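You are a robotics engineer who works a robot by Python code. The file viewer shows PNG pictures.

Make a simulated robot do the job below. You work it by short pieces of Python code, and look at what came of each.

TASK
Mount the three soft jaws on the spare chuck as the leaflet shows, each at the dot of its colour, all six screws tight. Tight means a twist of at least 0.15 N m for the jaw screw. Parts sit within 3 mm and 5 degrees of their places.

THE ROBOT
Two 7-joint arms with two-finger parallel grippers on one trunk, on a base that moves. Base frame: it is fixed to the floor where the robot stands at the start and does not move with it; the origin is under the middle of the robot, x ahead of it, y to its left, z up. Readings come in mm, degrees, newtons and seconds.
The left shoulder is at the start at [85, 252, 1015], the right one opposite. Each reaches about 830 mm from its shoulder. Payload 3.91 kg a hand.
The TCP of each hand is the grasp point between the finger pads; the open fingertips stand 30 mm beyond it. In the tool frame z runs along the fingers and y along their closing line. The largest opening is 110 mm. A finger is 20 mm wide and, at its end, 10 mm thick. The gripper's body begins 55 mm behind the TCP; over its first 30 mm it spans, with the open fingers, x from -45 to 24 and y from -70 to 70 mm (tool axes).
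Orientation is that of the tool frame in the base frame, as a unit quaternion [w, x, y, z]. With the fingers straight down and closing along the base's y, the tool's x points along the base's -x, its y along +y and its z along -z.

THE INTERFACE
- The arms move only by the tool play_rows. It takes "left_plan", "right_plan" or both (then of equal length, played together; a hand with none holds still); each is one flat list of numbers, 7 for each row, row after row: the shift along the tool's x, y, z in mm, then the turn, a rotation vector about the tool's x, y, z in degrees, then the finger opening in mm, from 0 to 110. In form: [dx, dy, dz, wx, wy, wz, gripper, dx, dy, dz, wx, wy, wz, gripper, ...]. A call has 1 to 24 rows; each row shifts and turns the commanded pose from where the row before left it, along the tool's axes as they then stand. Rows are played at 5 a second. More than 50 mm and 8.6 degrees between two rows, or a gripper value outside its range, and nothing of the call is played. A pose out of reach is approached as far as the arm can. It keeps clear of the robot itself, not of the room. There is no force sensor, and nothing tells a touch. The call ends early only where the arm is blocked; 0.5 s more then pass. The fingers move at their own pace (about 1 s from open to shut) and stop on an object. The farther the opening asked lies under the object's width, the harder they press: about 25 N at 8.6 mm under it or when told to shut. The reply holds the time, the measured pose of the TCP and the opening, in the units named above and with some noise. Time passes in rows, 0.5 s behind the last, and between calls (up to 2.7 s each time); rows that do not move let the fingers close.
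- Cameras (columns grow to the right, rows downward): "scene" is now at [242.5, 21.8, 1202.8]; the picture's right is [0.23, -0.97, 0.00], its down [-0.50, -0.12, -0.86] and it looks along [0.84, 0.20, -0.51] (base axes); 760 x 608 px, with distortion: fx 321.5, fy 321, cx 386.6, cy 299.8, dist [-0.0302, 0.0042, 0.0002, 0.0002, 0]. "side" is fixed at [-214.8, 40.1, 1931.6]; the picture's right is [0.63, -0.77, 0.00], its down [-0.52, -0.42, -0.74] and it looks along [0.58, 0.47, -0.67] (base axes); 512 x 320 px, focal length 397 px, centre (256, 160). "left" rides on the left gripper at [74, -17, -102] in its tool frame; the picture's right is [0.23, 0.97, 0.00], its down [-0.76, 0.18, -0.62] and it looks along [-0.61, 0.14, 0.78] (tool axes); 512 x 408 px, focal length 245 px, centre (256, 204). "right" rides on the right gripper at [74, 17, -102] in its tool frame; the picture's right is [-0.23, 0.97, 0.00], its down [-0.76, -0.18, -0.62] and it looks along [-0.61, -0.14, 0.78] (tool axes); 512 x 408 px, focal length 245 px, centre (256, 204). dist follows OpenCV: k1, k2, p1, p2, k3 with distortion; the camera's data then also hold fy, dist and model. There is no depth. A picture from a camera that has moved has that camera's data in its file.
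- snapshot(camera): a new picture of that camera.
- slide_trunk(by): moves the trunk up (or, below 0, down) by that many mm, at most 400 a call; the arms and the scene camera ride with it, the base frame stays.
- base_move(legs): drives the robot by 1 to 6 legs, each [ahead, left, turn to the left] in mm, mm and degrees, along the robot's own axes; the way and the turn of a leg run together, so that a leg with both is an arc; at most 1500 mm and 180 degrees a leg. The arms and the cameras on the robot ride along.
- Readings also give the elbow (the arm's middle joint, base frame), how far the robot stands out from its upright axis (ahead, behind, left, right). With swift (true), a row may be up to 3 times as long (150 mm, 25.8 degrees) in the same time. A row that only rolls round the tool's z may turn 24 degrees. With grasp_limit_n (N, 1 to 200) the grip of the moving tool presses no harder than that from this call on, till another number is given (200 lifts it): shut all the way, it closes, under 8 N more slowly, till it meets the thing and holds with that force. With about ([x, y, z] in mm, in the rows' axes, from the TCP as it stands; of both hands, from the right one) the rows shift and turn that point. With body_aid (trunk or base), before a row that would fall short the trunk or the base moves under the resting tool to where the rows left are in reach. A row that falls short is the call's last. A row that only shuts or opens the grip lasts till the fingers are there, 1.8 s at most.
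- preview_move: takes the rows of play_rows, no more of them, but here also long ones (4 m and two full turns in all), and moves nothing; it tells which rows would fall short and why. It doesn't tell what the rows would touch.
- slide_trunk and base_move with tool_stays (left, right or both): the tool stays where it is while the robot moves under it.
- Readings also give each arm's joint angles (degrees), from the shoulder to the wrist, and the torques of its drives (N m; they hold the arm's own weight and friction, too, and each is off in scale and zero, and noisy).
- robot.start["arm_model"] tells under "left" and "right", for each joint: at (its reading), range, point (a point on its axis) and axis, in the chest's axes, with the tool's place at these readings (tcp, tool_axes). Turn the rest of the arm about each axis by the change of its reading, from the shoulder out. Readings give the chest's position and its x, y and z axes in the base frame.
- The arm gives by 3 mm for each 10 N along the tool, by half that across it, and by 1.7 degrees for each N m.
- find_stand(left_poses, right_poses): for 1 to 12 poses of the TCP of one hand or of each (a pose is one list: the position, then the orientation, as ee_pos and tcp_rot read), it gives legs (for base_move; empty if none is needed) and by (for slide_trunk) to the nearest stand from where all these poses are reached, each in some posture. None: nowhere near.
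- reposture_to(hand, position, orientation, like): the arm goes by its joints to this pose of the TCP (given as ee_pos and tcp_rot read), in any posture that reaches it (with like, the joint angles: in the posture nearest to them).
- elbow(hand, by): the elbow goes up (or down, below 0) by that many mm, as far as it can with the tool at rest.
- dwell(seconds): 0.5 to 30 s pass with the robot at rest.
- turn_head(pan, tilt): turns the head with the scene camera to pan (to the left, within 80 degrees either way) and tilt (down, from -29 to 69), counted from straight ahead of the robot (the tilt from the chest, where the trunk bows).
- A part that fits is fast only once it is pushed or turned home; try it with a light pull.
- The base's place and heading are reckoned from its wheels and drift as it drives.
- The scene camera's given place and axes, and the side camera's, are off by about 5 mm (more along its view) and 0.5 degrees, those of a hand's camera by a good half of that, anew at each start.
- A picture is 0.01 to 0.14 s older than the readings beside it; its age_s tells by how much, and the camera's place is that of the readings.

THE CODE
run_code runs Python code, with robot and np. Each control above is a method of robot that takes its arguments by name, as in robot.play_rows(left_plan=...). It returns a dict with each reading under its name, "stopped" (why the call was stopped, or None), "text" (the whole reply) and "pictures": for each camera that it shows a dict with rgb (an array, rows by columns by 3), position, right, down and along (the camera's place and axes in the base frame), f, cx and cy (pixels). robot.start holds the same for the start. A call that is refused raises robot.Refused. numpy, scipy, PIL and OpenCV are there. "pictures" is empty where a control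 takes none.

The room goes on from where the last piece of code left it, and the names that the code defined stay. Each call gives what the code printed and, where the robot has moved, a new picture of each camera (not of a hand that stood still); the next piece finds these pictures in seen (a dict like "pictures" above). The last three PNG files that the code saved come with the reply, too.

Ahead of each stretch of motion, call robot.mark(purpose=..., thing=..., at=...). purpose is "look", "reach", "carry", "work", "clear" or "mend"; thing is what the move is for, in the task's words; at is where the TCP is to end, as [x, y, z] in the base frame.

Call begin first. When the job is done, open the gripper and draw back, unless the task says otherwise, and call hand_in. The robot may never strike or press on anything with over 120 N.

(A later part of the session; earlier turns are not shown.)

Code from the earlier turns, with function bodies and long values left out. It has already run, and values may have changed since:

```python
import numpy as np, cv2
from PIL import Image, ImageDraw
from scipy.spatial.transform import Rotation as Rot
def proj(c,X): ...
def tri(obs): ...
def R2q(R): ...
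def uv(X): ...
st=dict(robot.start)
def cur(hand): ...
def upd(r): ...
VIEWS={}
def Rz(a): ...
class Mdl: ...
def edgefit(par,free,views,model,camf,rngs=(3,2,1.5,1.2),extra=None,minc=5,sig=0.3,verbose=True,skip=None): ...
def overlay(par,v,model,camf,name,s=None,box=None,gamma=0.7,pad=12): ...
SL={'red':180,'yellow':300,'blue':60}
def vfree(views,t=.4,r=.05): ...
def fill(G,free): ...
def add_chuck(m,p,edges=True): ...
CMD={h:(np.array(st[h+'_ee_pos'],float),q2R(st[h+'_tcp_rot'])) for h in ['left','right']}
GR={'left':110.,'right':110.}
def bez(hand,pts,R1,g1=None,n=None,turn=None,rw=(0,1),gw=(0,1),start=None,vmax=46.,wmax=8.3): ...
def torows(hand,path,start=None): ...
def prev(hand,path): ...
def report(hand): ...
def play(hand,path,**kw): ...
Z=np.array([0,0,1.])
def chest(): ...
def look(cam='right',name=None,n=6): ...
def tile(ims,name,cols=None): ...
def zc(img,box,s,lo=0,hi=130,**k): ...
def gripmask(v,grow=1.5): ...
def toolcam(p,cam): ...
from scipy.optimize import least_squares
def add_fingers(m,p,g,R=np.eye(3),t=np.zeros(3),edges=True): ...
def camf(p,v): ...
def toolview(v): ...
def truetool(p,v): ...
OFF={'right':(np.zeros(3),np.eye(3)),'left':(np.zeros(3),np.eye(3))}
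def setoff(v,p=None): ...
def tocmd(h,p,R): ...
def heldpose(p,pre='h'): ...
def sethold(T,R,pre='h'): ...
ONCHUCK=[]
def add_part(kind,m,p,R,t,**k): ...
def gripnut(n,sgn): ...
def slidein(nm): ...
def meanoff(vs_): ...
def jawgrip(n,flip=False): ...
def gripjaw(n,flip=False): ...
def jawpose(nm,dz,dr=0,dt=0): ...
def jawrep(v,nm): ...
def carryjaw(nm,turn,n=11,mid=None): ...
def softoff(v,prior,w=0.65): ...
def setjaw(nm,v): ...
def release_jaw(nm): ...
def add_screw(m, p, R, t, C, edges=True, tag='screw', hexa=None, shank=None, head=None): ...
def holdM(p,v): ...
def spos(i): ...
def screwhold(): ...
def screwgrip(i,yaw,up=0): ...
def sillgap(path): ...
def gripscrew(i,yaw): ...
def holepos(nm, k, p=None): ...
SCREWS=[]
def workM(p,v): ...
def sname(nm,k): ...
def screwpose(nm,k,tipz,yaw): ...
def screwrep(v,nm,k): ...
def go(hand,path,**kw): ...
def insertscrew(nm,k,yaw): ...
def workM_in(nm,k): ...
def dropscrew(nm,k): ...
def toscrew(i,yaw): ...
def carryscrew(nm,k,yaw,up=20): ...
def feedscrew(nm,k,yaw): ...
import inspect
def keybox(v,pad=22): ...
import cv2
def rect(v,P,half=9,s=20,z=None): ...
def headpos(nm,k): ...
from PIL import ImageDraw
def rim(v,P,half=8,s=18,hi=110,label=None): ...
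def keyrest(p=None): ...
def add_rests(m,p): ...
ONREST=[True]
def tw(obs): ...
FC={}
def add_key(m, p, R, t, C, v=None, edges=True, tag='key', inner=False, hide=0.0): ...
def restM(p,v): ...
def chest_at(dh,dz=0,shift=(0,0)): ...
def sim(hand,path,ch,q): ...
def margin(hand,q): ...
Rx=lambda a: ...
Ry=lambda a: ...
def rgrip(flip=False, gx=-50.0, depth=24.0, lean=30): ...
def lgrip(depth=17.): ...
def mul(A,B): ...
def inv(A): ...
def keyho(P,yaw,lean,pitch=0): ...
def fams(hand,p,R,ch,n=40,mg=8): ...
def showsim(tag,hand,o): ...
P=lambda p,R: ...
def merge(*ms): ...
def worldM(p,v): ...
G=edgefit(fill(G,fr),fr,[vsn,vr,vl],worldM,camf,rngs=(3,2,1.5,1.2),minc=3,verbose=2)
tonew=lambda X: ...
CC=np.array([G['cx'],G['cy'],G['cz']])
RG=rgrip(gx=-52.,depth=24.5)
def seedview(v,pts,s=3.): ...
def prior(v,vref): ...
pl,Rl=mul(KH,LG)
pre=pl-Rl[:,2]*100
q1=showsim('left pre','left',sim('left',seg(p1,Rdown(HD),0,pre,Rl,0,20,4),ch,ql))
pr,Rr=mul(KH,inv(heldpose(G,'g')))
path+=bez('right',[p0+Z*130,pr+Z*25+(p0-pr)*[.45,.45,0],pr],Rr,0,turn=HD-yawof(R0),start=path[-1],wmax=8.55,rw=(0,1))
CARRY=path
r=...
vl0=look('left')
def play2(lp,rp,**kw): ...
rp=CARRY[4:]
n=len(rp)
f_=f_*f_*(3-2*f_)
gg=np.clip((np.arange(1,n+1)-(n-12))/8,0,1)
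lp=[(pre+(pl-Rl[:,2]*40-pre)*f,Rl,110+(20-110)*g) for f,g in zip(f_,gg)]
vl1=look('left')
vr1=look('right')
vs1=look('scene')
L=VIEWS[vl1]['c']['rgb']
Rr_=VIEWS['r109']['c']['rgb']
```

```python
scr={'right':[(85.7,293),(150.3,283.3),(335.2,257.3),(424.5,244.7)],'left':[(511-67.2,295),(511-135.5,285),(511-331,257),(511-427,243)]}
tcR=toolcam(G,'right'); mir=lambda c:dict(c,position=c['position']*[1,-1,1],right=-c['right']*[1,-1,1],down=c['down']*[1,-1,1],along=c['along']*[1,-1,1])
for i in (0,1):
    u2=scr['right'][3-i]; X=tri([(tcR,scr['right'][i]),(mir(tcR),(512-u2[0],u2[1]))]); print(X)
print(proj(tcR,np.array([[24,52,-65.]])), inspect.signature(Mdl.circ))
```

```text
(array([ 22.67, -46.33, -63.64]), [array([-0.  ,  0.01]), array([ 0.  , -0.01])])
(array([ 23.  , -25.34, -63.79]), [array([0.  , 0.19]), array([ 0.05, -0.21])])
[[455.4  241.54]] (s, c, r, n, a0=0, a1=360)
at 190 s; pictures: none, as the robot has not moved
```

```python
G.update(ux=22.8,uya=46.3,uyb=25.35,uz=-63.7,ur=2.7,upx=22.5,upz=-55.,upy=55.,fw1=10.,fw2=15.,fzs=11.,fw3=16.)
def add_fing2(m,p,g,R=np.eye(3),t=np.zeros(3),C=None,tag='finger'):
    m.frame(R,t); m.cur=tag; fx,ft=p['fx'],p['ft']
    for s_ in (-1,1):
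        y=s_*(g/2+p['fo']); m.box(-fx,fx,y,y+s_*8.5,-45,ft-.2); m.box(-fx,fx,y,y+s_*13.5,-45,p['fzs']-1)
        for x in (-fx,fx):
            m.line([x,y,ft-3],[x,y,-18],12,.02); m.line([x,y+s_*1,ft],[x,y+s_*6,ft],4,.1)
        m.line([-fx,y,ft],[fx,y,ft],8,.15)
def gripM(p,v):
    m=Mdl(); g=VIEWS[v]['gap']; add_fingers(m,p,g)
    m.frame(np.eye(3),np.zeros(3)); m.box(-40,p['upx']-.05,-p['upy'],p['upy'],-130,p['upz']); m.cur='plate'
    m.line([p['upx'],-p['upy'],p['upz']],[p['upx'],p['upy'],p['upz']],40,.04)
    for s_ in(-1,1): m.line([p['upx'],s_*p['upy'],p['upz']-2],[p['upx'],s_*p['upy'],p['upz']-16],10,.05)
    m.frame(np.array([[0,1,0],[0,0,1.],[1,0,0]]).T,[p['ux'],0,p['uz']]); m.cur='pscrew'
    for y in(-p['uya'],-p['uyb'],p['uyb'],p['uya']): m.circ([y,0,0],p['ur'],16)
    return m.done()
TV=[toolview(v) for v in ('r109','r103',vr1)]; TL=[toolview(v) for v in (vl0,vl1,'l108')]
fr={k:(None,1.) for k in 'ux uya uyb uz ur upz upy'.split()}
G=edgefit(G,fr,TV,gripM,camf,rngs=(4,3,2,1.5),minc=3,verbose=2)
fl={'mleft%d'%i:(None,2. if i<3 else .15) for i in range(6)}
def seedmount():
    ks=['mleft%d'%i for i in range(3)]; X=np.array([[G['ux'],y,G['uz']] for y in(G['uya'],G['uyb'],-G['uyb'],-G['uya'])])
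    def f(x):
        p=dict(G); p.update(zip(ks,x)); return (proj(toolcam(p,'left'),X)-np.array(scr['left'])-[.5,0]).ravel()
    x=least_squares(f,[G[k] for k in ks]).x; print(x,f(x).round(1)); G.update(zip(ks,x))
seedmount()
G=edgefit(G,fl,TL,gripM,camf,rngs=(3,2,1.5,1.2),minc=3,verbose=2)
tile([overlay(G,TV[0],gripM,camf,None,box=(30,130,512,320),s=4,gamma=.55),overlay(G,TL[1],gripM,camf,None,box=(0,130,482,320),s=4,gamma=.55)],'a.png',1)
```

```text
n {'Tr109': 152, 'Tr103': 154, 'Tr116': 154} med|r|px 0.19
ux=23.07(0.06), uya=45.86(0.05), uyb=25.09(0.03), uz=-63.78(0.05), ur=2.18(0.01), upz=-55.00(0.02), upy=55.31(0.03)
[-2.23  1.05  2.82] [-0.   0.2 -0.1  0.3  0.2 -0.2 -0.1 -0.2]
n {'Tl112': 176, 'Tl115': 153, 'Tl108': 176} med|r|px 0.23
mleft0=-2.27(0.05), mleft1=1.02(0.05), mleft2=2.39(0.03), mleft3=0.12(0.04), mleft4=-0.24(0.03), mleft5=0.14(0.02)
at 190 s; pictures: a.png
```

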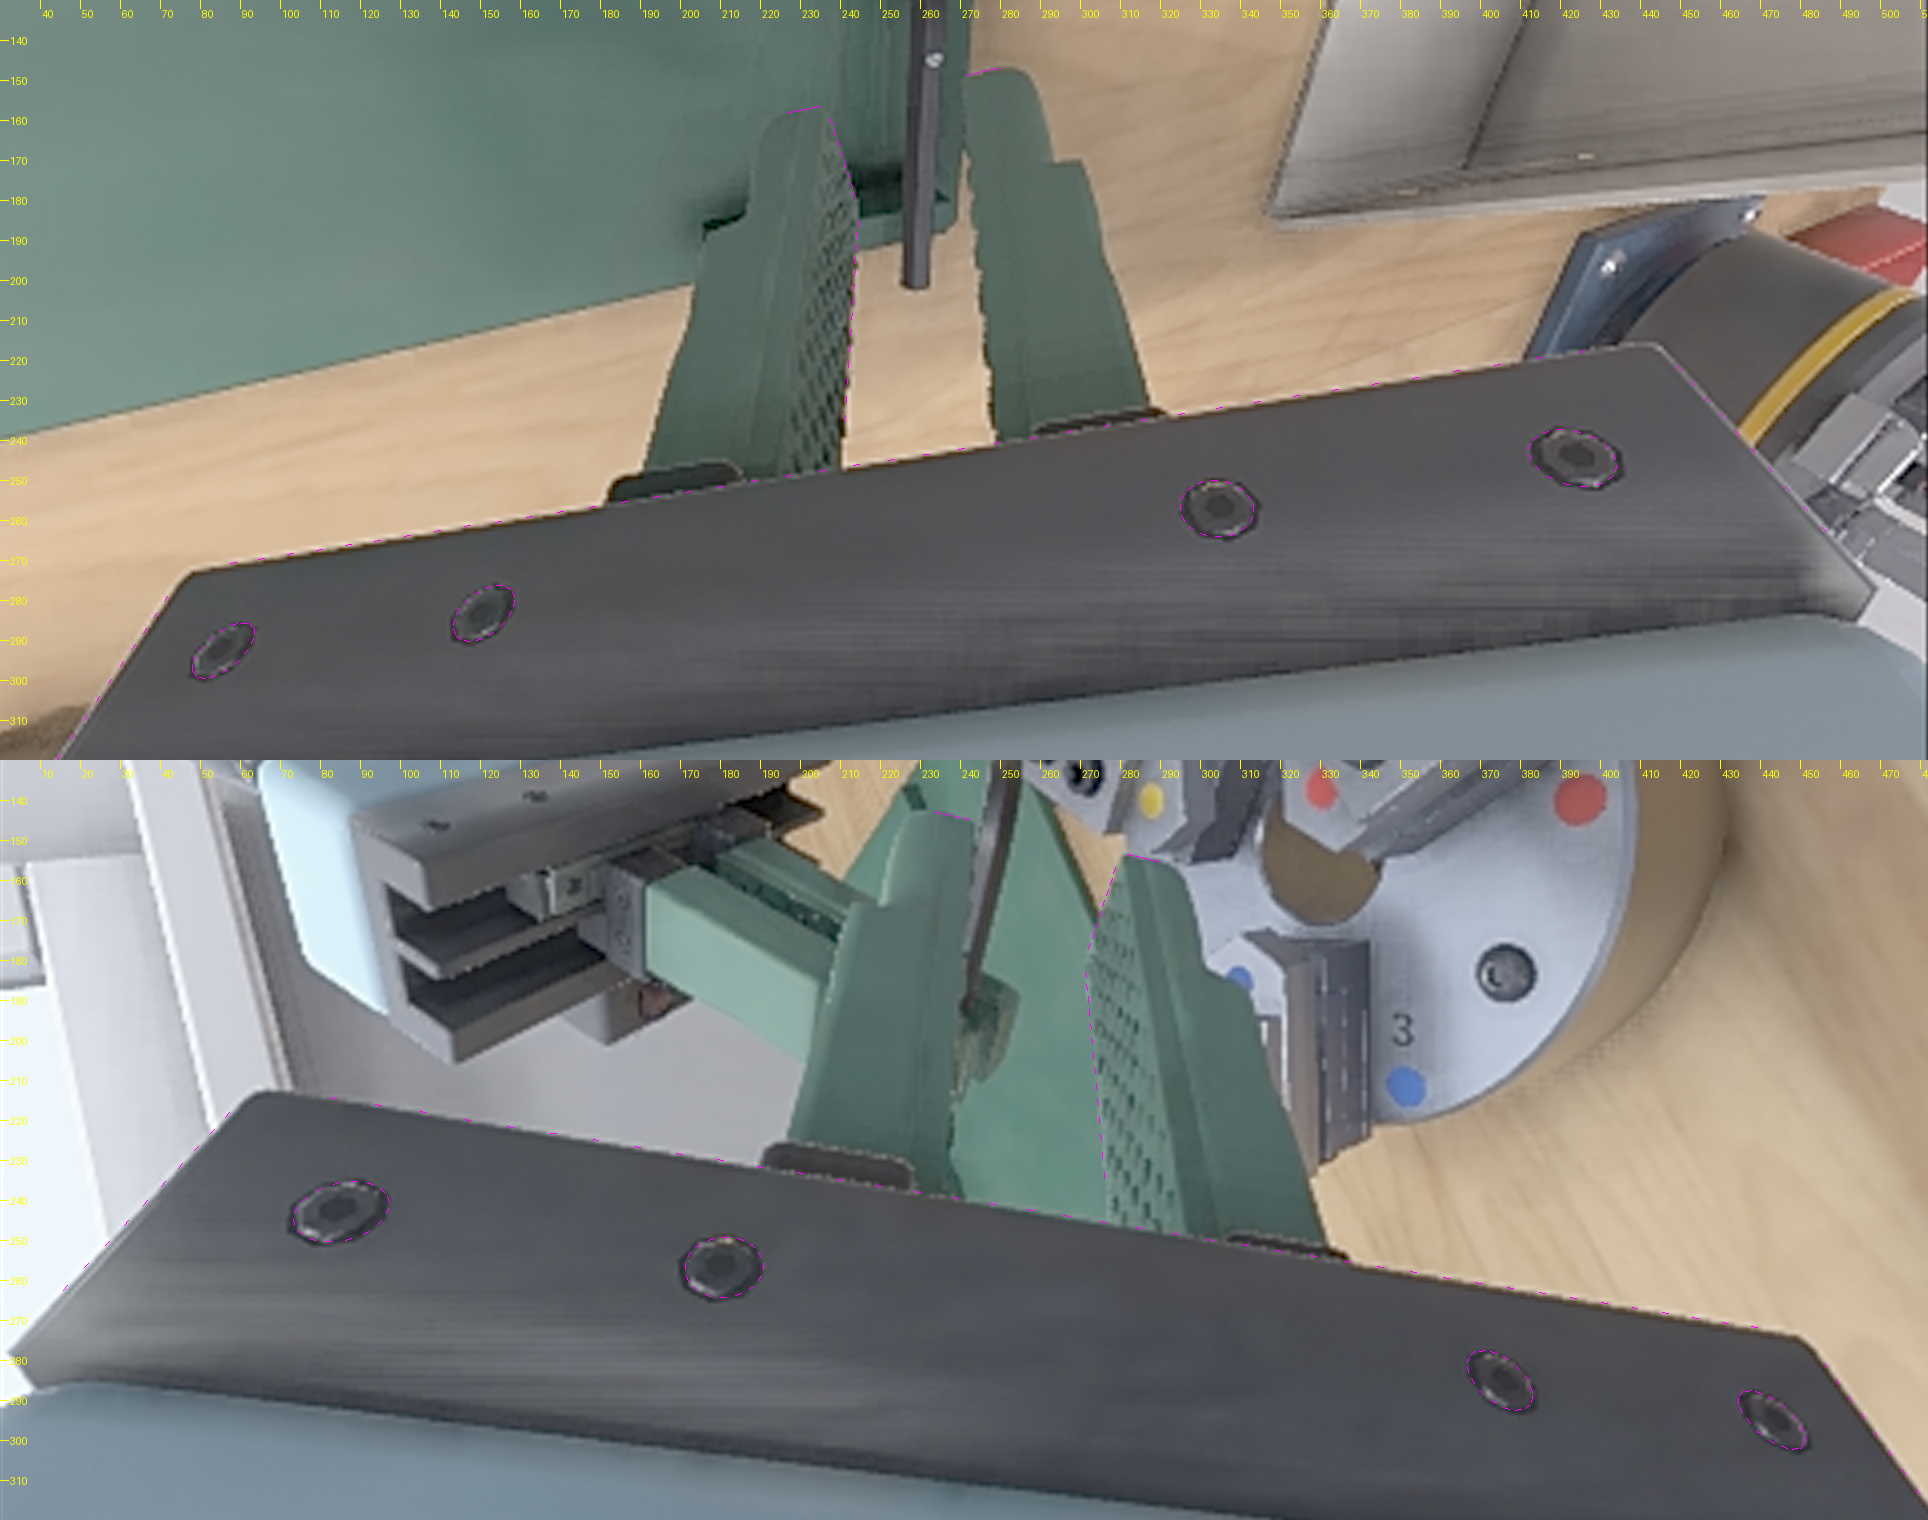

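```python
KEYIN=['right']
def add_work(m,p,C,hexes=False):
    add_chuck(m,p)
    for kind,pre,nm in ONCHUCK:
        o,Rc=np.array([p['cx'],p['cy'],p['cz']]),Rz(p['ca']+SL[nm])
        add_part(kind,m,p,Rc@Rz(p[pre+'a']+(180 if kind=='jaw' else 0)),o+Rc@np.array([p[pre+'r'],p[pre+'t'],p[pre+'z']]),tag=pre)
    for nm,k in SCREWS:
        pre=sname(nm,k); add_screw(m,p,np.eye(3),holepos(nm,k,p)+[p[pre+'x'],p[pre+'y'],p[pre+'z']],C,tag=pre,head=max(.5,p[pre+'z']))
def add_body(m,R,t,hand):
    m.frame(R,t); m.cur='body'; m.box(-28,24,-60,60,-125,-54); m.box(-24,24,-45,45,-54,-42); s_=1 if hand=='right' else -1
def add_hand(m,p,v,edges):
    pt,Rt=truetool(p,v); g=VIEWS[v]['gap']; m.frame(Rt,pt); m.cur='fing'+v[0]; fx,ft=p['fx'],p['ft']
    for s_ in (-1,1):
        y=s_*(g/2+p['fo']); m.box(-fx,fx,y,y+s_*9,-45,ft-.2); m.box(-fx,fx,y,y+s_*14,-45,10)
        if edges:
            for x in (-fx,fx): m.line([x,y,ft-3],[x,y,-18],12,.02); m.line([x,y+s_*1,ft],[x,y+s_*5,ft],3,.1)
            m.line([-fx,y,ft],[fx,y,ft],8,.15)
    if edges is not None: add_body(m,Rt,pt,VIEWS[v]['cam'])
def keypose(p,tr):
    return mul(truetool(p,tr['right']),heldpose(p,'g')) if KEYIN[0]=='right' else mul(truetool(p,tr['left']),heldpose(p,'h'))
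def handM(p,v):
    m=Mdl(); C=camf(p,v)['position']; tr=VIEWS[v]['trio']; add_work(m,p,C)
    t,R=keypose(p,tr); add_key(m,p,R,t,C,v)
    for h in('left','right'):
        if h in tr: add_hand(m,p,tr[h],None if tr[h]==v else FEDGE[0])
    return m.done()
FEDGE=[False]
def trio(**tr):
    for v in tr.values(): VIEWS[v]['trio']=tr
    for h in('left','right'):
        if h in tr: VIEWS[tr[h]]['mask']=gripmask(tr[h])
    return tr
def gripmask(v,grow=1.5):
    w=VIEWS[v]; c=w['c']; cam=w['cam']; mk=np.zeros(c['rgb'].shape[:2],np.uint8)
    poly=np.array([(0,340),(36,330),(72,264),(115,258),(446,211),(505,280),(512,280),(512,408),(0,408)] if cam=='right' else [(0,275),(62,208),(453,270),(500,338),(512,338),(512,408),(0,408)],float)
    cv2.fillPoly(mk,[poly.astype(np.int32)],1)
    tc=toolcam(G,cam); g=w['gap']/2
    for sgn in (-1,1):
        for (t,z0,z1,hw) in [(10.5,0,30.5,10.3),(17,-45,12,10.5),(22,-60,-42,14)]:
            B=np.array([(x,sgn*y,z) for x in(-hw,hw) for y in (g-.3,g+t) for z in (z0,z1)])
            cv2.fillConvexPoly(mk,cv2.convexHull(proj(tc,B).round().astype(np.int32)),1)
    k=int(2*grow+1); return cv2.dilate(mk,np.ones((k,k),np.uint8))>0
def chuckonly(p,v):
    m=Mdl(); C=camf(p,v)['position']; add_work(m,p,C)
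    for h,w in VIEWS[v].get('trio',{}).items():
        if h!='scene': add_hand(m,p,w,None if w==v else False)
    return m.done()
tr=trio(left=vl1,right=vr1,scene=vs1); fr=vfree([vl1,vr1],2.,.08); fr.update(vfree([vs1],1.,.06)); fill(G,fr)
G=edgefit(G,fr,list(tr.values()),chuckonly,camf,rngs=(5,4,3,2,1.5,1.2),minc=3,verbose=2)
FC.clear(); FEDGE[0]=True
tile([overlay(G,vr1,handM,camf,None,box=(0,0,380,300),s=3),overlay(G,vl1,handM,camf,None,box=(200,50,420,260),s=4)],'a.png')
overlay(G,vs1,handM,camf,'b.png',box=(240,210,450,400),s=5)
```

```text
n {'l115': 587, 'r116': 611, 's117': 762} med|r|px 0.18
_l115_0=1.53(0.28), _l115_1=0.63(0.27), _l115_2=1.42(0.18), _l115_3=0.15(0.05), _l115_4=-0.12(0.05), _l115_5=0.05(0.05), _r116_0=-1.53(0.17), _r116_1=1.02(0.19), _r116_2=0.04(0.11), _r116_3=-0.04(0.04), _r116_4=-0.00(0.05), _r116_5=0.05(0.04), _s117_0=-0.11(0.37), _s117_1=-0.68(0.38), _s117_2=0.61(0.31), _s117_3=-0.02(0.05), _s117_4=0.01(0.05), _s117_5=0.02(0.04)
at 190 s; pictures: b.png
```

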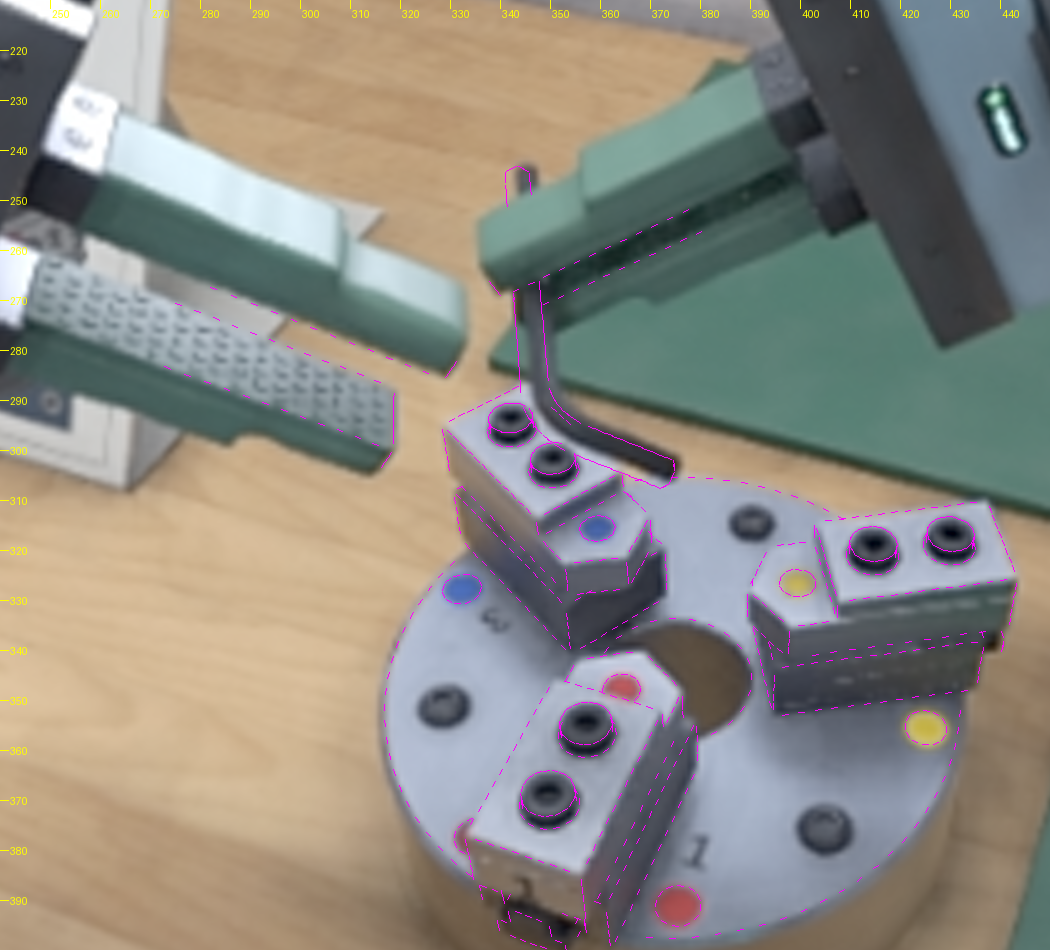

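```python
def fithand(tr,keyfree=(.5,.3,.5,.8,.8,.5),rngs=(2.5,2,1.5,1.2),extra={}):
    global G
    pre='g' if KEYIN[0]=='right' else 'h'; FC.clear()
    fr=vfree([tr[h] for h in('left','right') if h in tr],2.,.08)
    if 'scene' in tr: fr.update(vfree([tr['scene']],1.,.06))
    fr.update({pre+k:(None,s_) for k,s_ in zip(['x','y','z','rx','ry','rz'],keyfree)}); fr.update(extra)
    G=edgefit(fill(G,fr),fr,list(tr.values()),handM,camf,rngs=rngs,minc=3,verbose=1)
    for h in('left','right'):
        if h in tr:
            setoff(tr[h]); T,R=mul(inv(truetool(G,tr[h])),keypose(G,tr))
            print('key in',h,T,Rot.from_matrix(R if h=='left' else R@RG[1]).as_rotvec(degrees=True))
fithand(tr)
tile([overlay(G,vr1,handM,camf,None,box=(140,0,380,200),s=4),overlay(G,vl1,handM,camf,None,box=(200,70,330,240),s=5)],'a.png')
overlay(G,vs1,handM,camf,'b.png',box=(270,225,400,325),s=8)
```

```text
n {'l115': 647, 'r116': 738, 's117': 930} med|r|px 0.19
gx=51.77(0.07), gy=0.32(0.08), gz=23.57(0.15), grx=-1.21(0.30), gry=-0.48(0.21), grz=0.19(0.20)
true [ 621.41  174.09 1076.3 ] true-cmd [-0.14  1.09 -1.39] [ 0.   -0.07  0.29]
key in left [ 1.37 -5.24 56.48] [-1.42  0.53  0.03]
true [ 707.28  160.48 1057.53] true-cmd [ 0.03 -0.05  1.44] [-0.07  0.29  0.36]
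key in right [51.77  0.32 23.57] [-0.92 -0.49  0.23]
at 190 s; pictures: a.png, b.png
```

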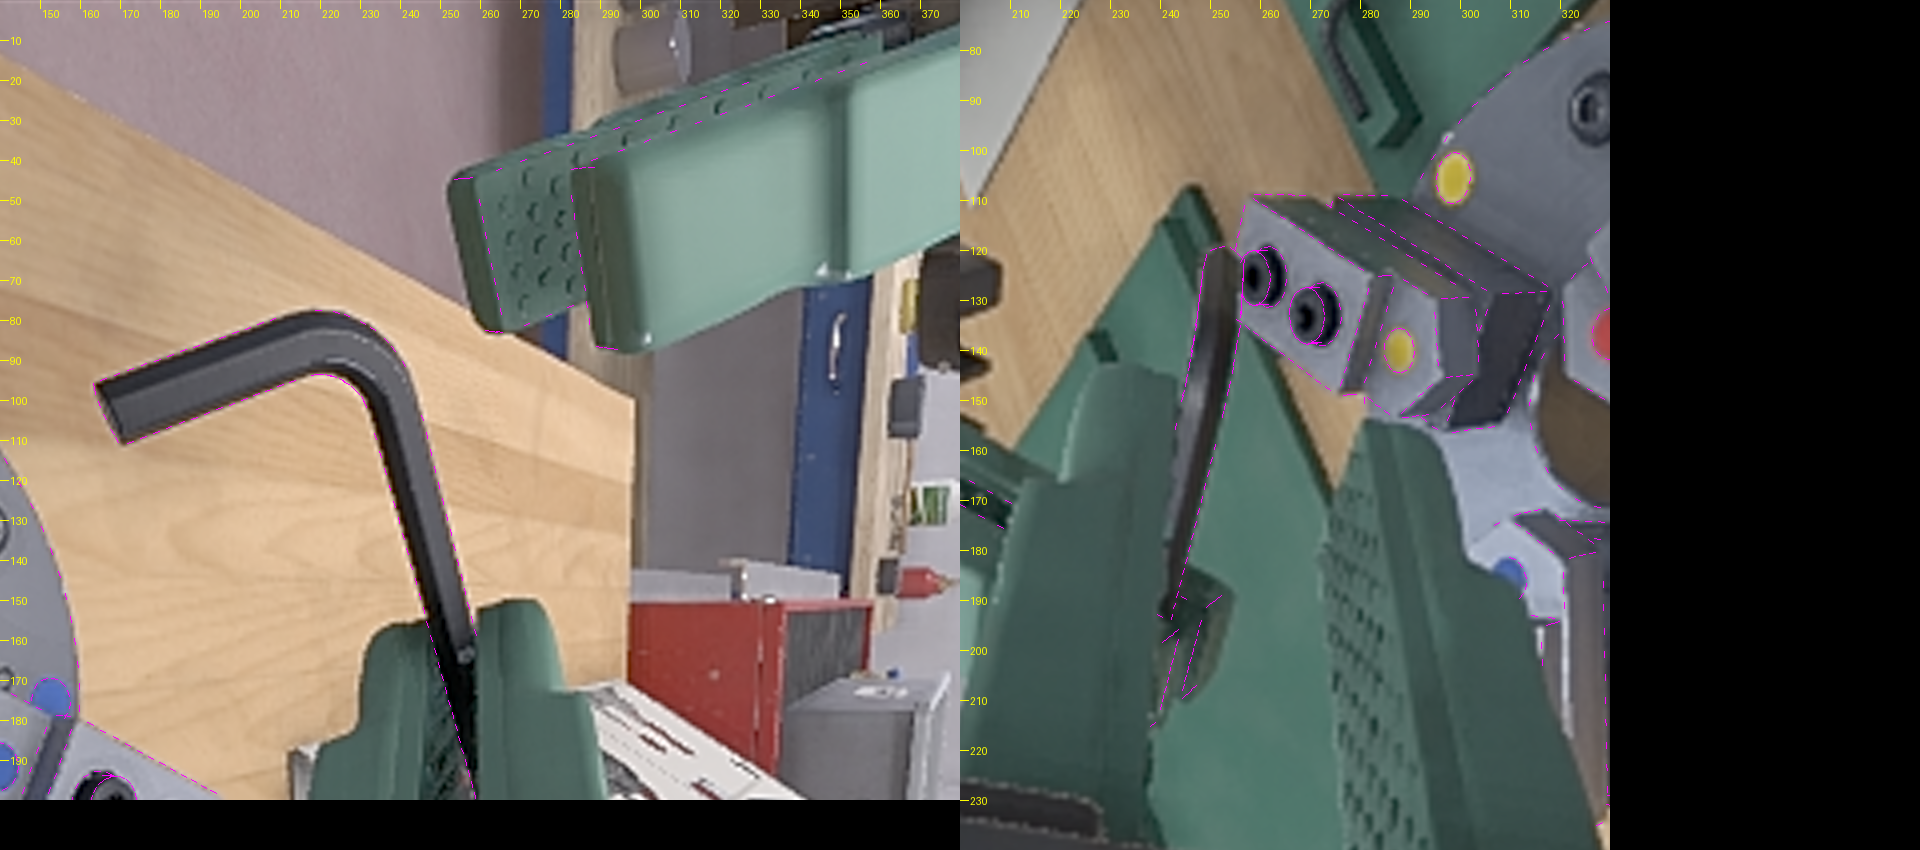

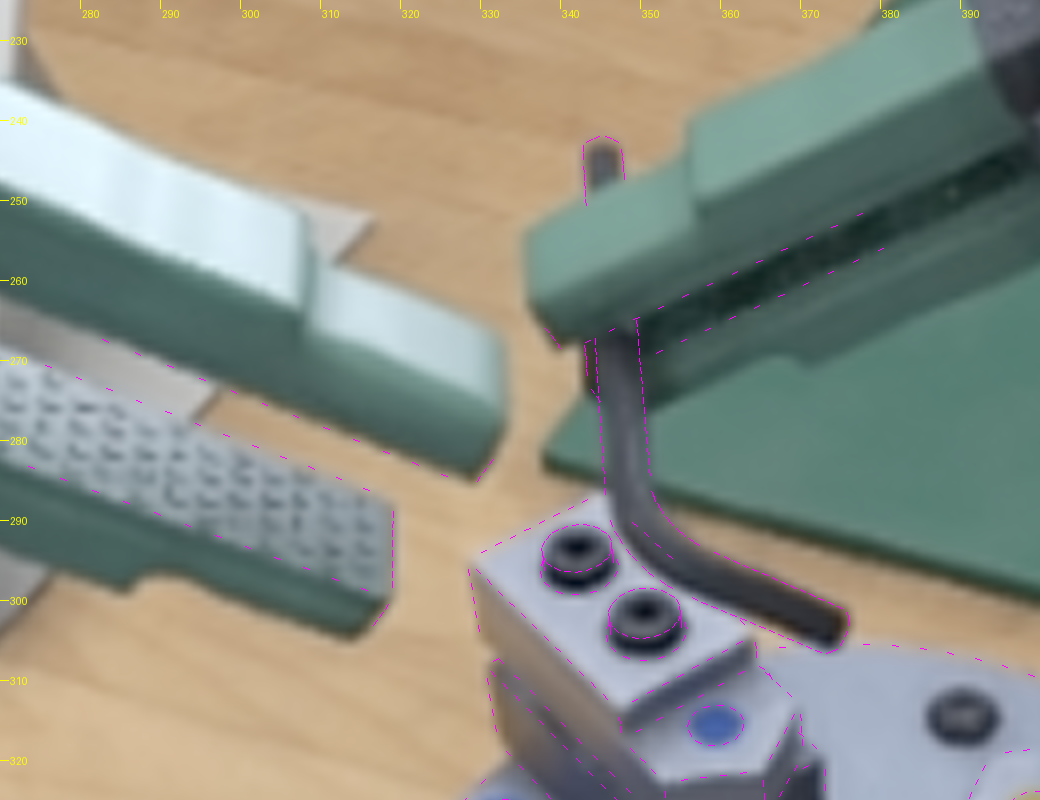

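```python
def leftgoal(tr,depth=17.):
    p,R=mul(keypose(G,tr),lgrip(depth)); return tocmd('left',p,R)
p,R=leftgoal(tr); z=R[:,2]
robot.mark(purpose='reach',thing='hex key (left hand takes it at the bend)',at=[float(x) for x in p])
go('left',[(p-z*28,R,20),(p-z*15,R,18),(p-z*6,R,16),(p-z*1.5,R,15),(p,R,15)])
def newtrio(old,hands=('left','right'),scene=True):
    tr={h:look(h) for h in hands}
    if scene: tr['scene']=look('scene')
    for h,v in tr.items():
        for i in range(6): G['_%s_%d'%(v,i)]=G['_%s_%d'%(old[h],i)] if h in old else 0.
    return trio(**tr)
tr0=tr; tr=newtrio(tr0); fithand(tr,keyfree=(.2,.15,.2,.3,.3,.2))
tile([overlay(G,tr['right'],handM,camf,None,box=(140,20,340,200),s=5),overlay(G,tr['left'],handM,camf,None,box=(200,100,330,260),s=5)],'a.png')
overlay(G,tr['scene'],handM,camf,'b.png',box=(290,225,400,325),s=8)
```

```text
5 rows: every row is in reach | sill 460.0
left t 190.9 pos [ 647.2  146.6 1059.2] err [ 1.1  -0.58 -0.51] rot err [0.22 0.32 0.04] gap 14.7 
   q [124.7, 39.3, -83.7, 110.5, 117.8, -47.6, 64.5] tq [20.79, -0.34, 9.72, -0.6, 0.27, 1.15, 0.06] elbow uv [ 348.12  273.76 1127.9 ] chest [362.1, -151.9, 1111.0]
n {'l118': 603, 'r119': 709, 's120': 776} med|r|px 0.20
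gx=51.70(0.07), gy=0.37(0.07), gz=23.38(0.12), grx=-1.17(0.21), gry=-0.54(0.17), grz=0.31(0.14)
true [ 646.45  147.78 1058.33] true-cmd [ 0.36  0.6  -1.38] [0.17 0.25 0.13]
key in left [-0.12  0.61 16.5 ] [0.6  0.04 0.06]
true [ 707.11  160.59 1057.22] true-cmd [-0.14  0.06  1.13] [-0.22  0.14  0.24]
key in right [51.7   0.37 23.38] [-0.87 -0.55  0.35]
at 191 s; pictures: scene, left, side, a.png, b.png
```

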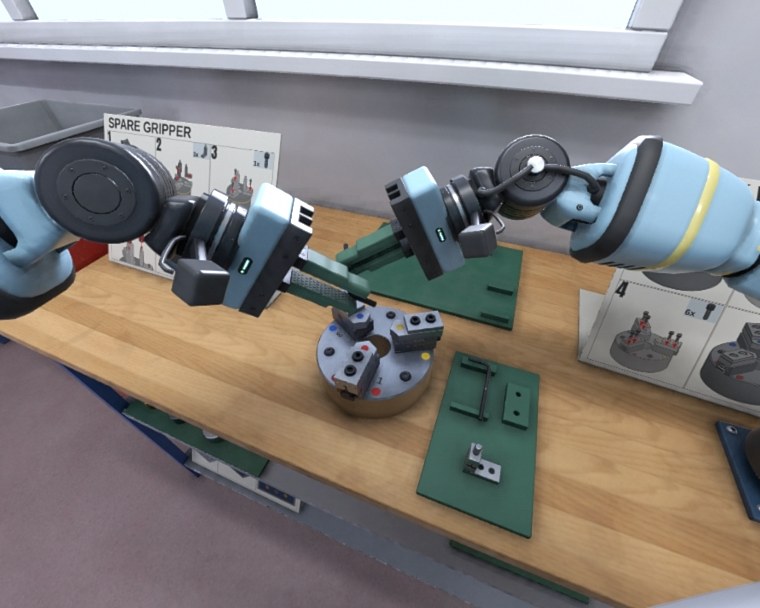

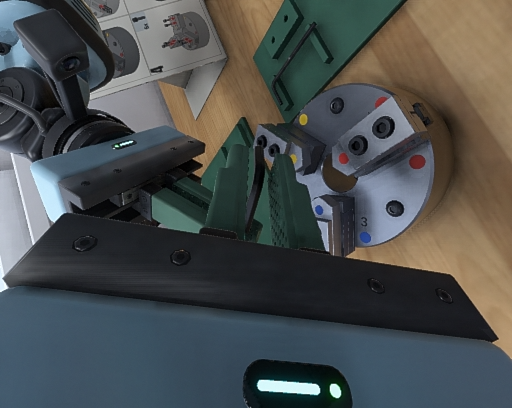

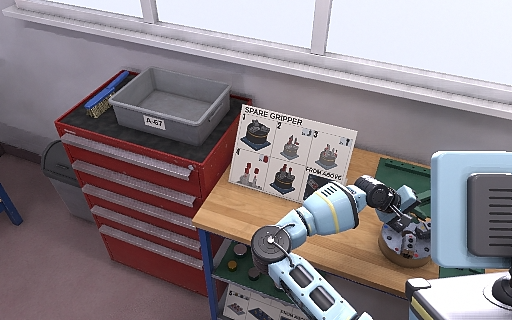

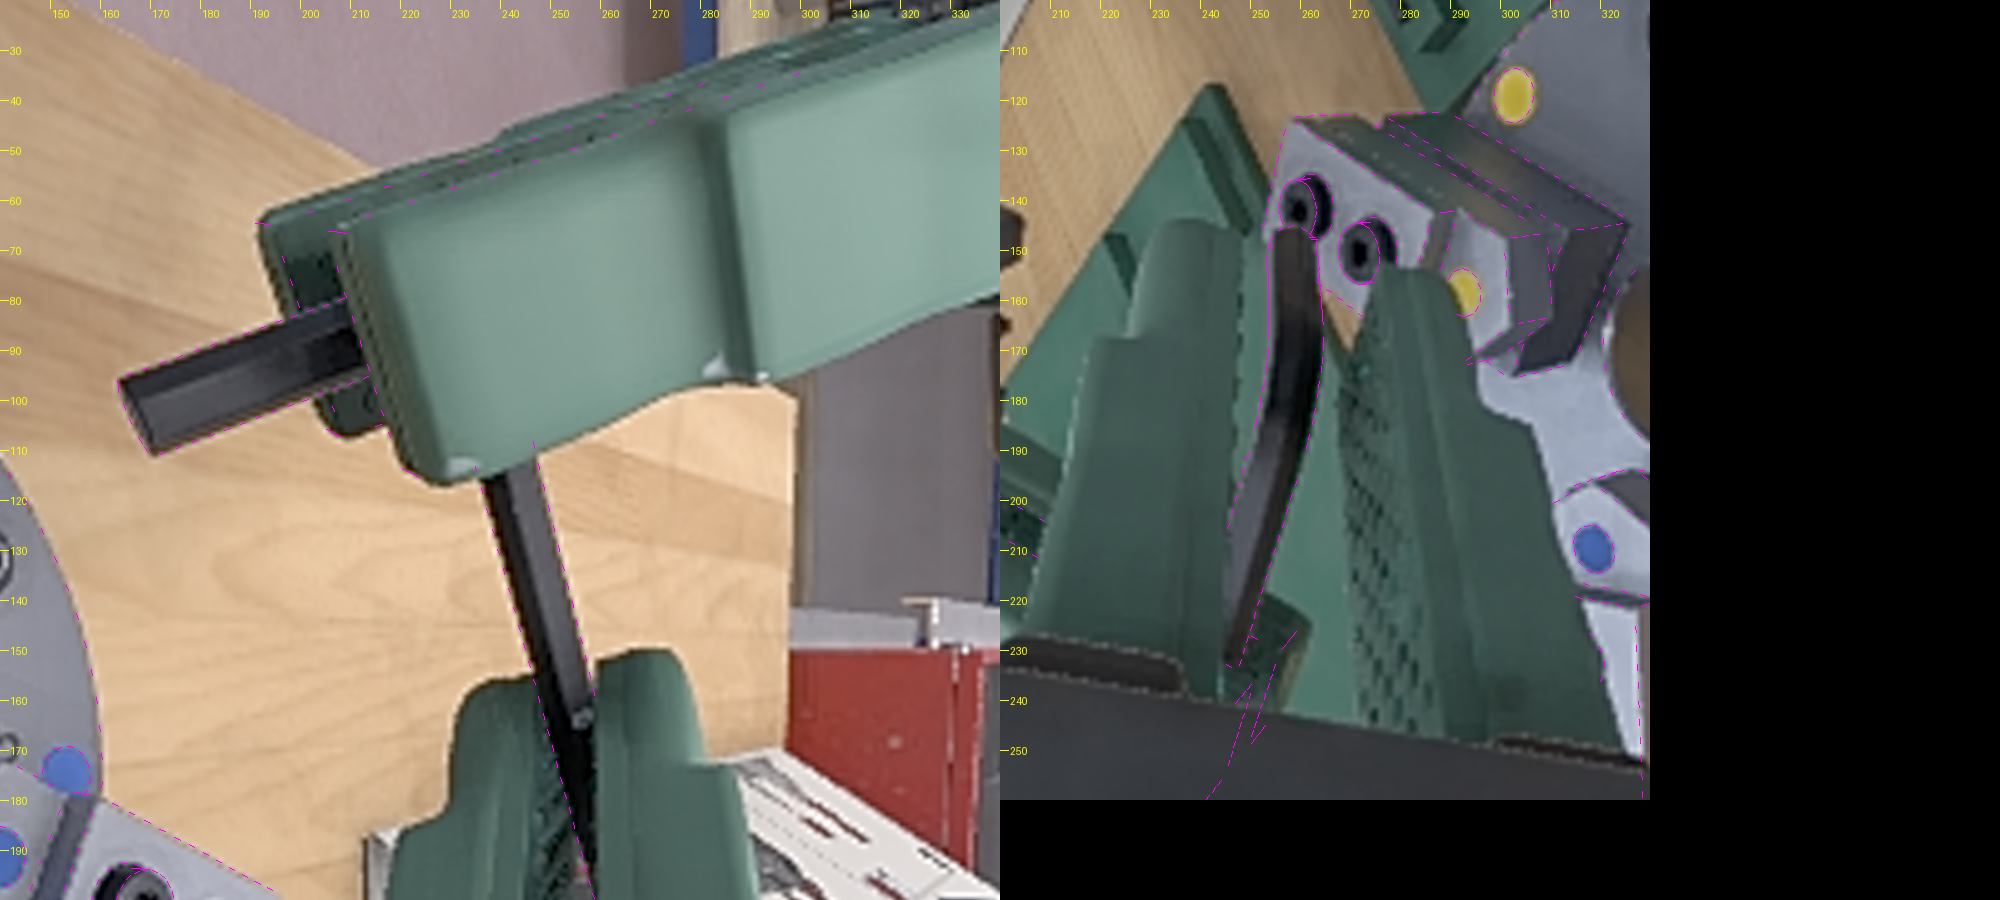

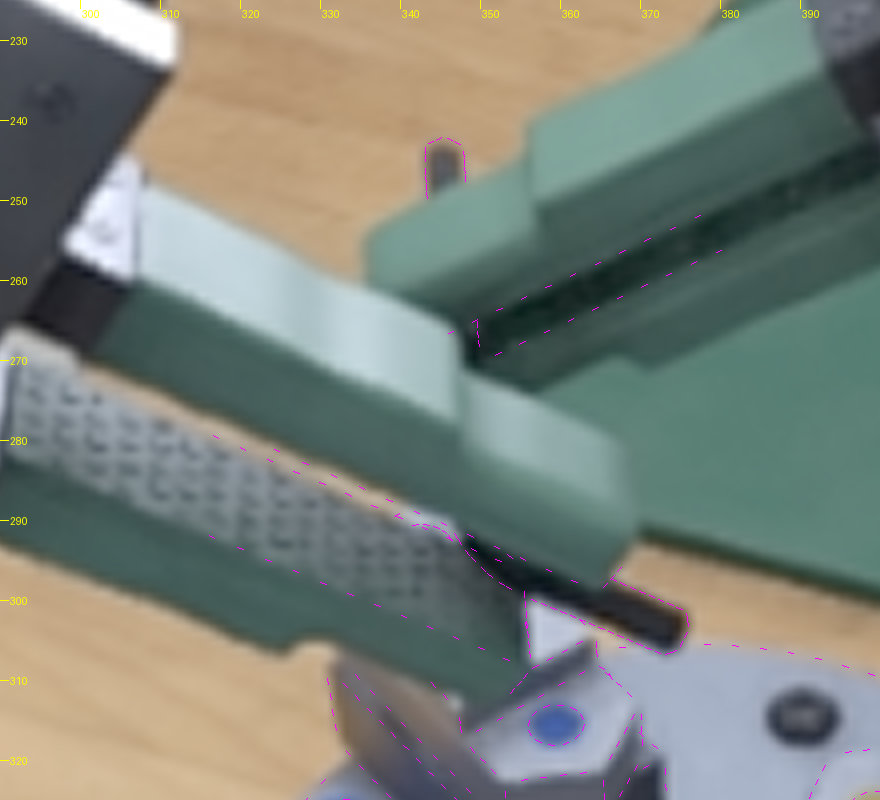

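```python
p0,R0=CMD['left']; p=p0+R0@np.array([0,.3,0])
play('left',[(p,R0,9),(p,R0,0)]); report('right')
tr0=tr; tr=newtrio(tr0); fithand(tr,keyfree=(.2,.3,.3,.8,.4,.6))
tile([overlay(G,tr['right'],handM,camf,None,box=(140,20,340,200),s=5),overlay(G,tr['left'],handM,camf,None,box=(200,100,330,260),s=5)],'a.png')
```

```text
left t 191.9 pos [ 645.1  146.5 1060. ] err [-0.87 -0.81  0.53] rot err [0.12 0.28 0.03] gap 5.6 
   q [124.7, 39.5, -83.6, 110.5, 118.0, -47.8, 64.5] tq [21.48, -0.67, 10.71, -1.11, 0.45, 1.38, -0.03] elbow uv [ 347.77  276.78 1129.9 ] chest [362.0, -151.9, 1111.0]
right t 191.9 pos [ 706.2  159.7 1057.1] err [-1.05 -0.83  1.01] rot err [-0.12  0.3   0.08] gap 5.5 
   q [118.8, 41.0, -82.8, 101.4, -47.7, 42.6, -136.3] tq [16.44, 0.49, 9.6, -0.16, 0.42, -0.37, -0.04] elbow uv [ 773.55 -501.91 1102.4 ] chest [362.0, -151.9, 1111.0]
n {'l121': 604, 'r122': 714, 's123': 769} med|r|px 0.19
gx=51.75(0.08), gy=0.46(0.10), gz=23.32(0.18), grx=-0.57(0.43), gry=-0.46(0.22), grz=0.54(0.21)
true [ 645.68  148.36 1059.04] true-cmd [-0.29  1.05 -0.44] [0.17 0.34 0.17]
key in left [-0.13  0.19 17.26] [ 1.21  0.21 -0.04]
true [ 706.97  160.6  1057.67] true-cmd [-0.28  0.06  1.57] [-0.19  0.19  0.22]
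key in right [51.75  0.46 23.32] [-0.27 -0.48  0.58]
at 192 s; pictures: scene, left, side, a.png
```

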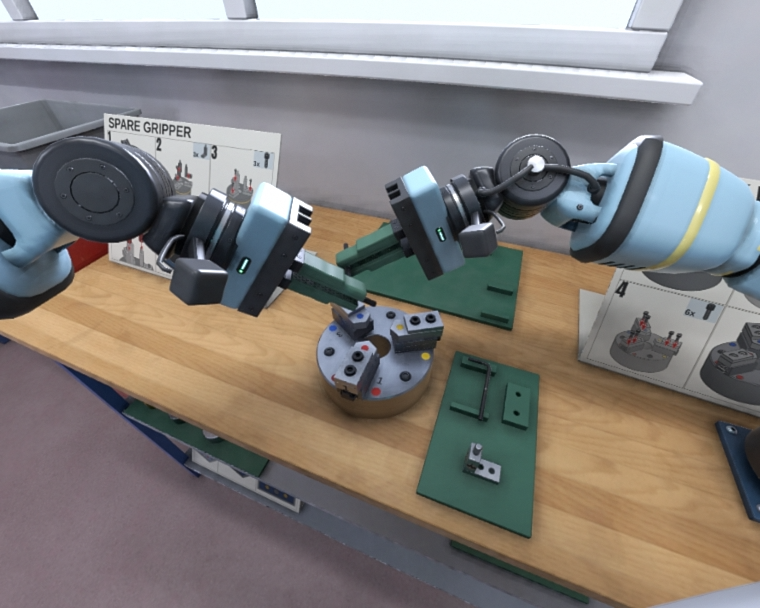

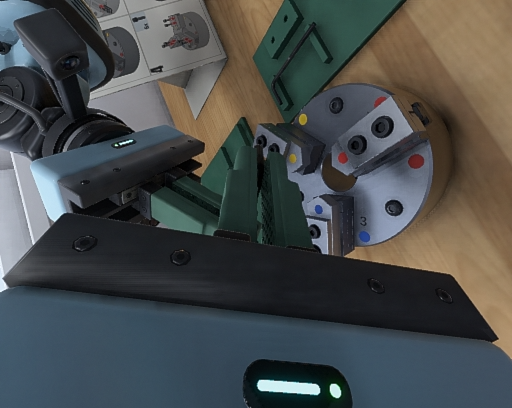

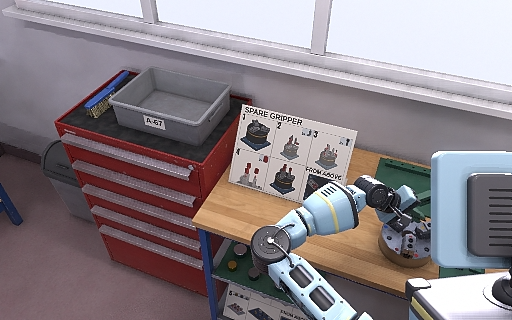

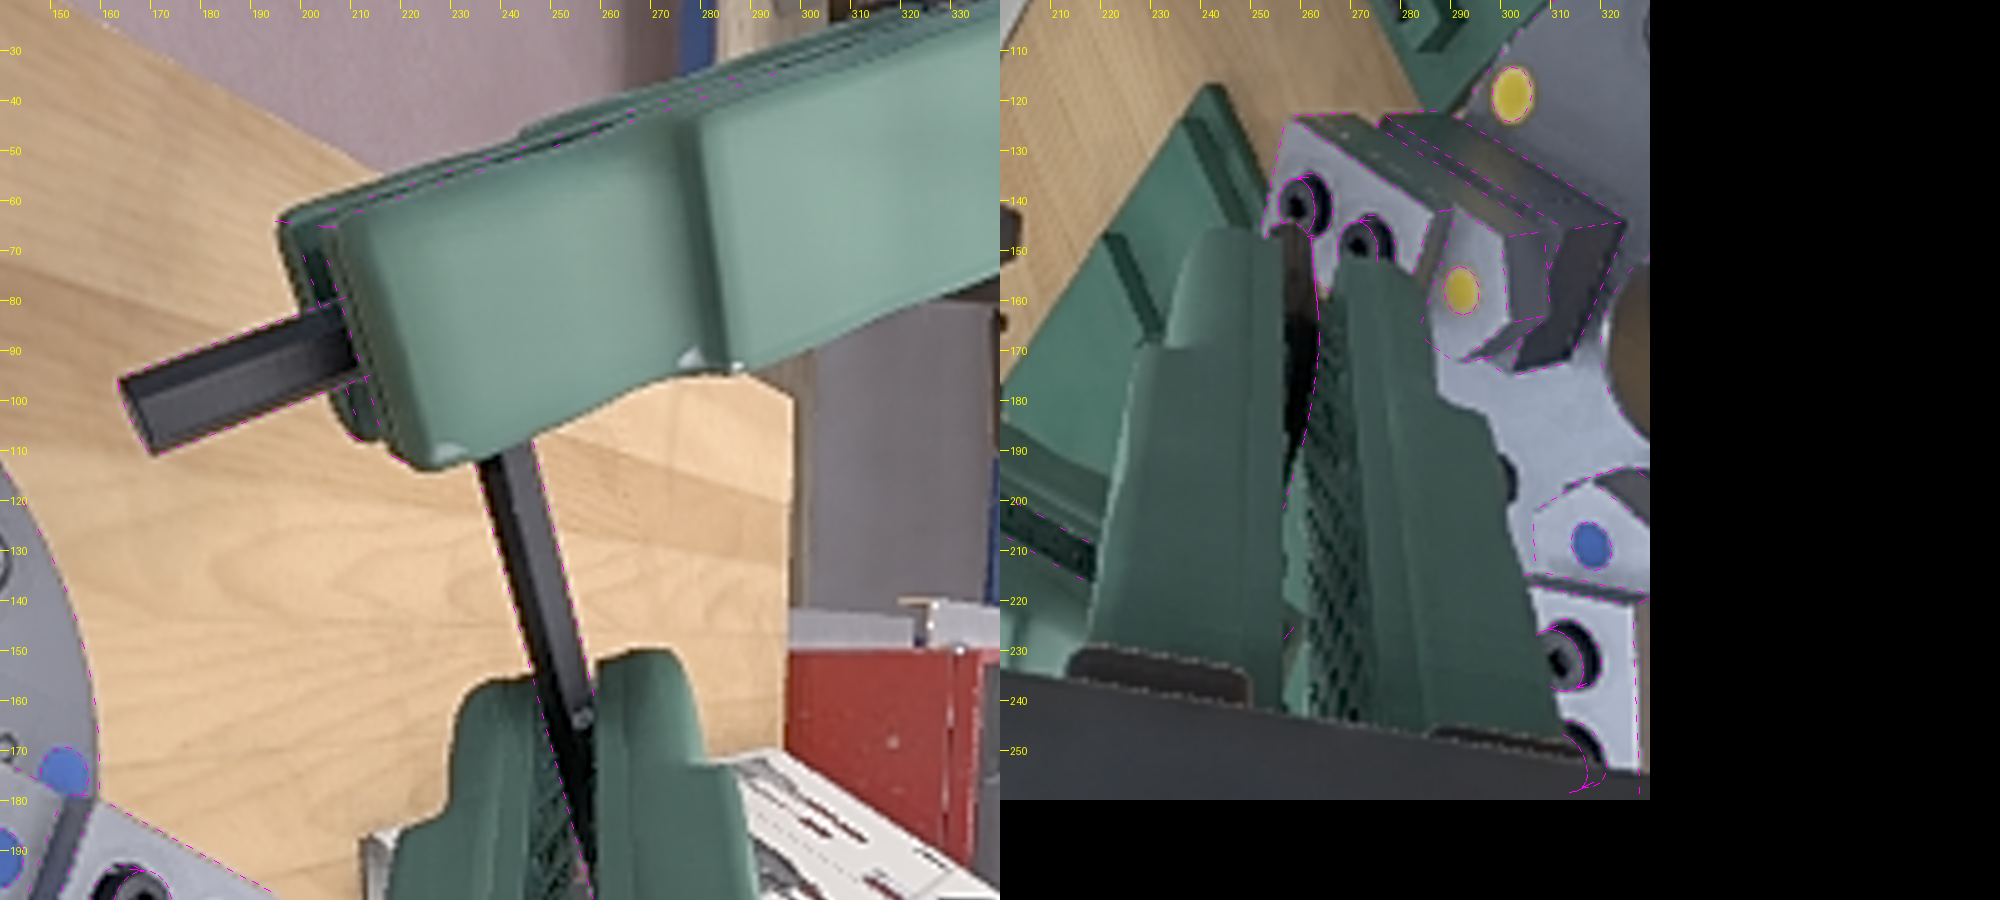

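```python
HAND=dict(left=CMD['left'],right=CMD['right'],g=heldpose(G,'g'),tr=tr,offl=OFF['left'],offr=OFF['right'])
T,R=mul(inv(truetool(G,tr['left'])),keypose(G,tr)); sethold(T,np.eye(3)); rv=Rot.from_matrix(R).as_rotvec(degrees=True); G.update(hrx=rv[0],hry=rv[1],hrz=rv[2])
p0,R0=CMD['right']
for P_,dy in (([835,-55,1110],-25),([840,-50,1130],-15),([820,-65,1100],-35)):
    Rp=Rz(dy)@R0; P_=np.array(P_,float)
    path=[(p0,R0,16),(p0-R0[:,2]*8,R0,18)]; path+=bez('right',[p0-R0[:,2]*70,P_],Rp,22,start=path[-1],rw=(.15,1),n=6)
    print(P_,dy,len(path),prev('right',path)); o=sim('right',path,chest(),st['right_joint angles']); showsim('park','right',o); print('    wrist',uv(o[-1][3])[0].round())
    pts=np.array([(x,y,z) for x in(-10,10) for y in(-26,26) for z in(30,0)]+[(x,y,z) for x in(-45,24) for y in(-70,70) for z in(-55,-120)])@Rp.T+P_
    print('    nearest to a screw axis',min(np.linalg.norm(pts[:,:2]-headpos(nm,k)[:2],axis=1).min() for nm,k in SCREWS).round(), 'chuck in its picture',proj(toolcam(G,'right'),(CC+Z*45-P_)@Rp).round())
```

```text
[ 835.  -55. 1110.] -25 9 every row is in reach
  park       end [ 124.   85.  -78.  121.  -46.   47. -128.] e 0.0 min margins [ 46.  62.  64.  23. 116.  68.  34.] elbow end [ 648. -723. 1112.] max u [ 771. -504. 1100.]
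    wrist [ 795. -464. 1189.]
    nearest to a screw axis 127.0 chuck in its picture [[212.  43.]]
[ 840.  -50. 1130.] -15 9 every row is in reach
  park       end [ 123.   80.  -74.  113.  -37.   58. -138.] e 0.0 min margins [ 47.  64.  64.  31. 116.  57.  34.] elbow end [ 672. -702. 1114.] max u [ 771. -504. 1100.]
    wrist [ 831. -456. 1209.]
    nearest to a screw axis 125.0 chuck in its picture [[210.  73.]]
[ 820.  -65. 1100.] -35 9 every row is in reach
  park       end [ 129.   91.  -83.  132.  -61.   39. -110.] e 0.0 min margins [ 41.  56.  63.  12. 103.  69.  34.] elbow end [ 623. -741. 1109.] max u [ 771. -504. 1100.]
    wrist [ 748. -468. 1179.]
    nearest to a screw axis 129.0 chuck in its picture [[210.  20.]]
at 192 s; pictures: scene, side
```

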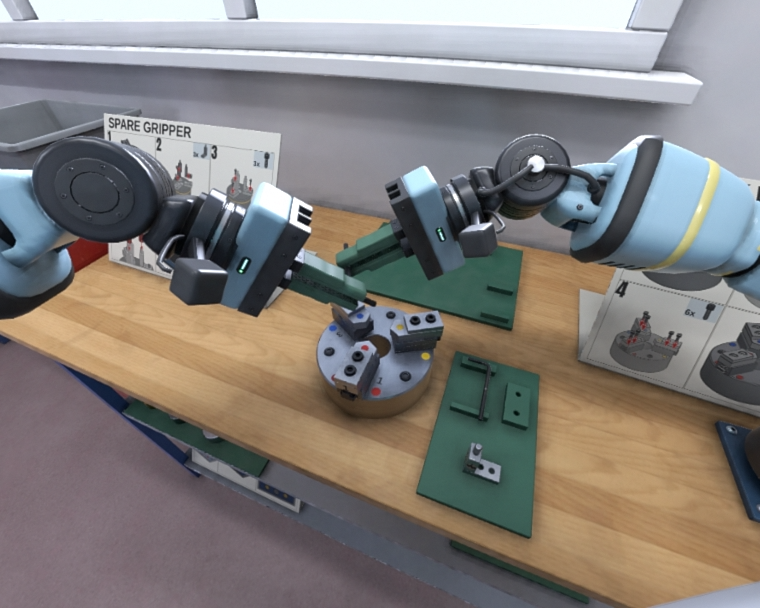

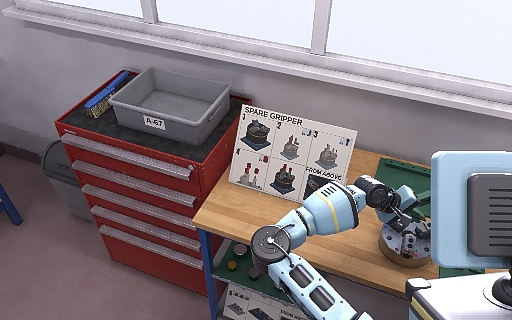

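```python
P_=np.array([848,-78,1125.]); Rp=Rz(-22)@R0
path=[(p0,R0,16),(p0-R0[:,2]*8,R0,18)]; path+=bez('right',[p0-R0[:,2]*70,P_],Rp,22,start=path[-1],rw=(.15,1),n=7); PARK=path
o=sim('right',path,chest(),st['right_joint angles']); showsim('park','right',o); print('    wrist',uv(o[-1][3])[0].round())
pts=np.array([(x,y,z) for x in(-10,10) for y in(-26,26) for z in(30,0)]+[(x,y,z) for x in(-45,24) for y in(-70,70) for z in(-55,-120)])@Rp.T+P_
print('    nearest to a screw axis',min(np.linalg.norm(pts[:,:2]-headpos(nm,k)[:2],axis=1).min() for nm,k in SCREWS).round())
sv=[(v,w['stand']) for v,w in VIEWS.items() if w['cam']=='scene' and w.get('stand') in(0,1)]; print(sv)
ims=[]
for v,_ in sv[:2]:
    c=camf(G,v); im=Image.fromarray(np.clip(VIEWS[v]['c']['rgb'],0,255).astype(np.uint8)); d=ImageDraw.Draw(im)
    for x in o:
        for X,col in((x[2],'red'),(x[2]*[1,1,0]+Z*850,'blue'),(x[3],'magenta')):
            if (X-c['position'])@c['along']>50: u_=proj(c,X)[0]; d.ellipse([*(u_-3),*(u_+3)],outline=col)
    ims.append(im)
tile(ims,'a.png')
```

```text
park       end [ 124.   87.  -75.  117.  -40.   54. -134.] e 0.0 min margins [ 46.  60.  64.  27. 116.  61.  34.] elbow end [ 640. -729. 1112.] max u [ 771. -504. 1100.]
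    wrist [ 810. -489. 1204.]
    nearest to a screw axis 153.0
[('scene0', 0), ('scene1', 1)]
at 192 s; pictures: a.png
```

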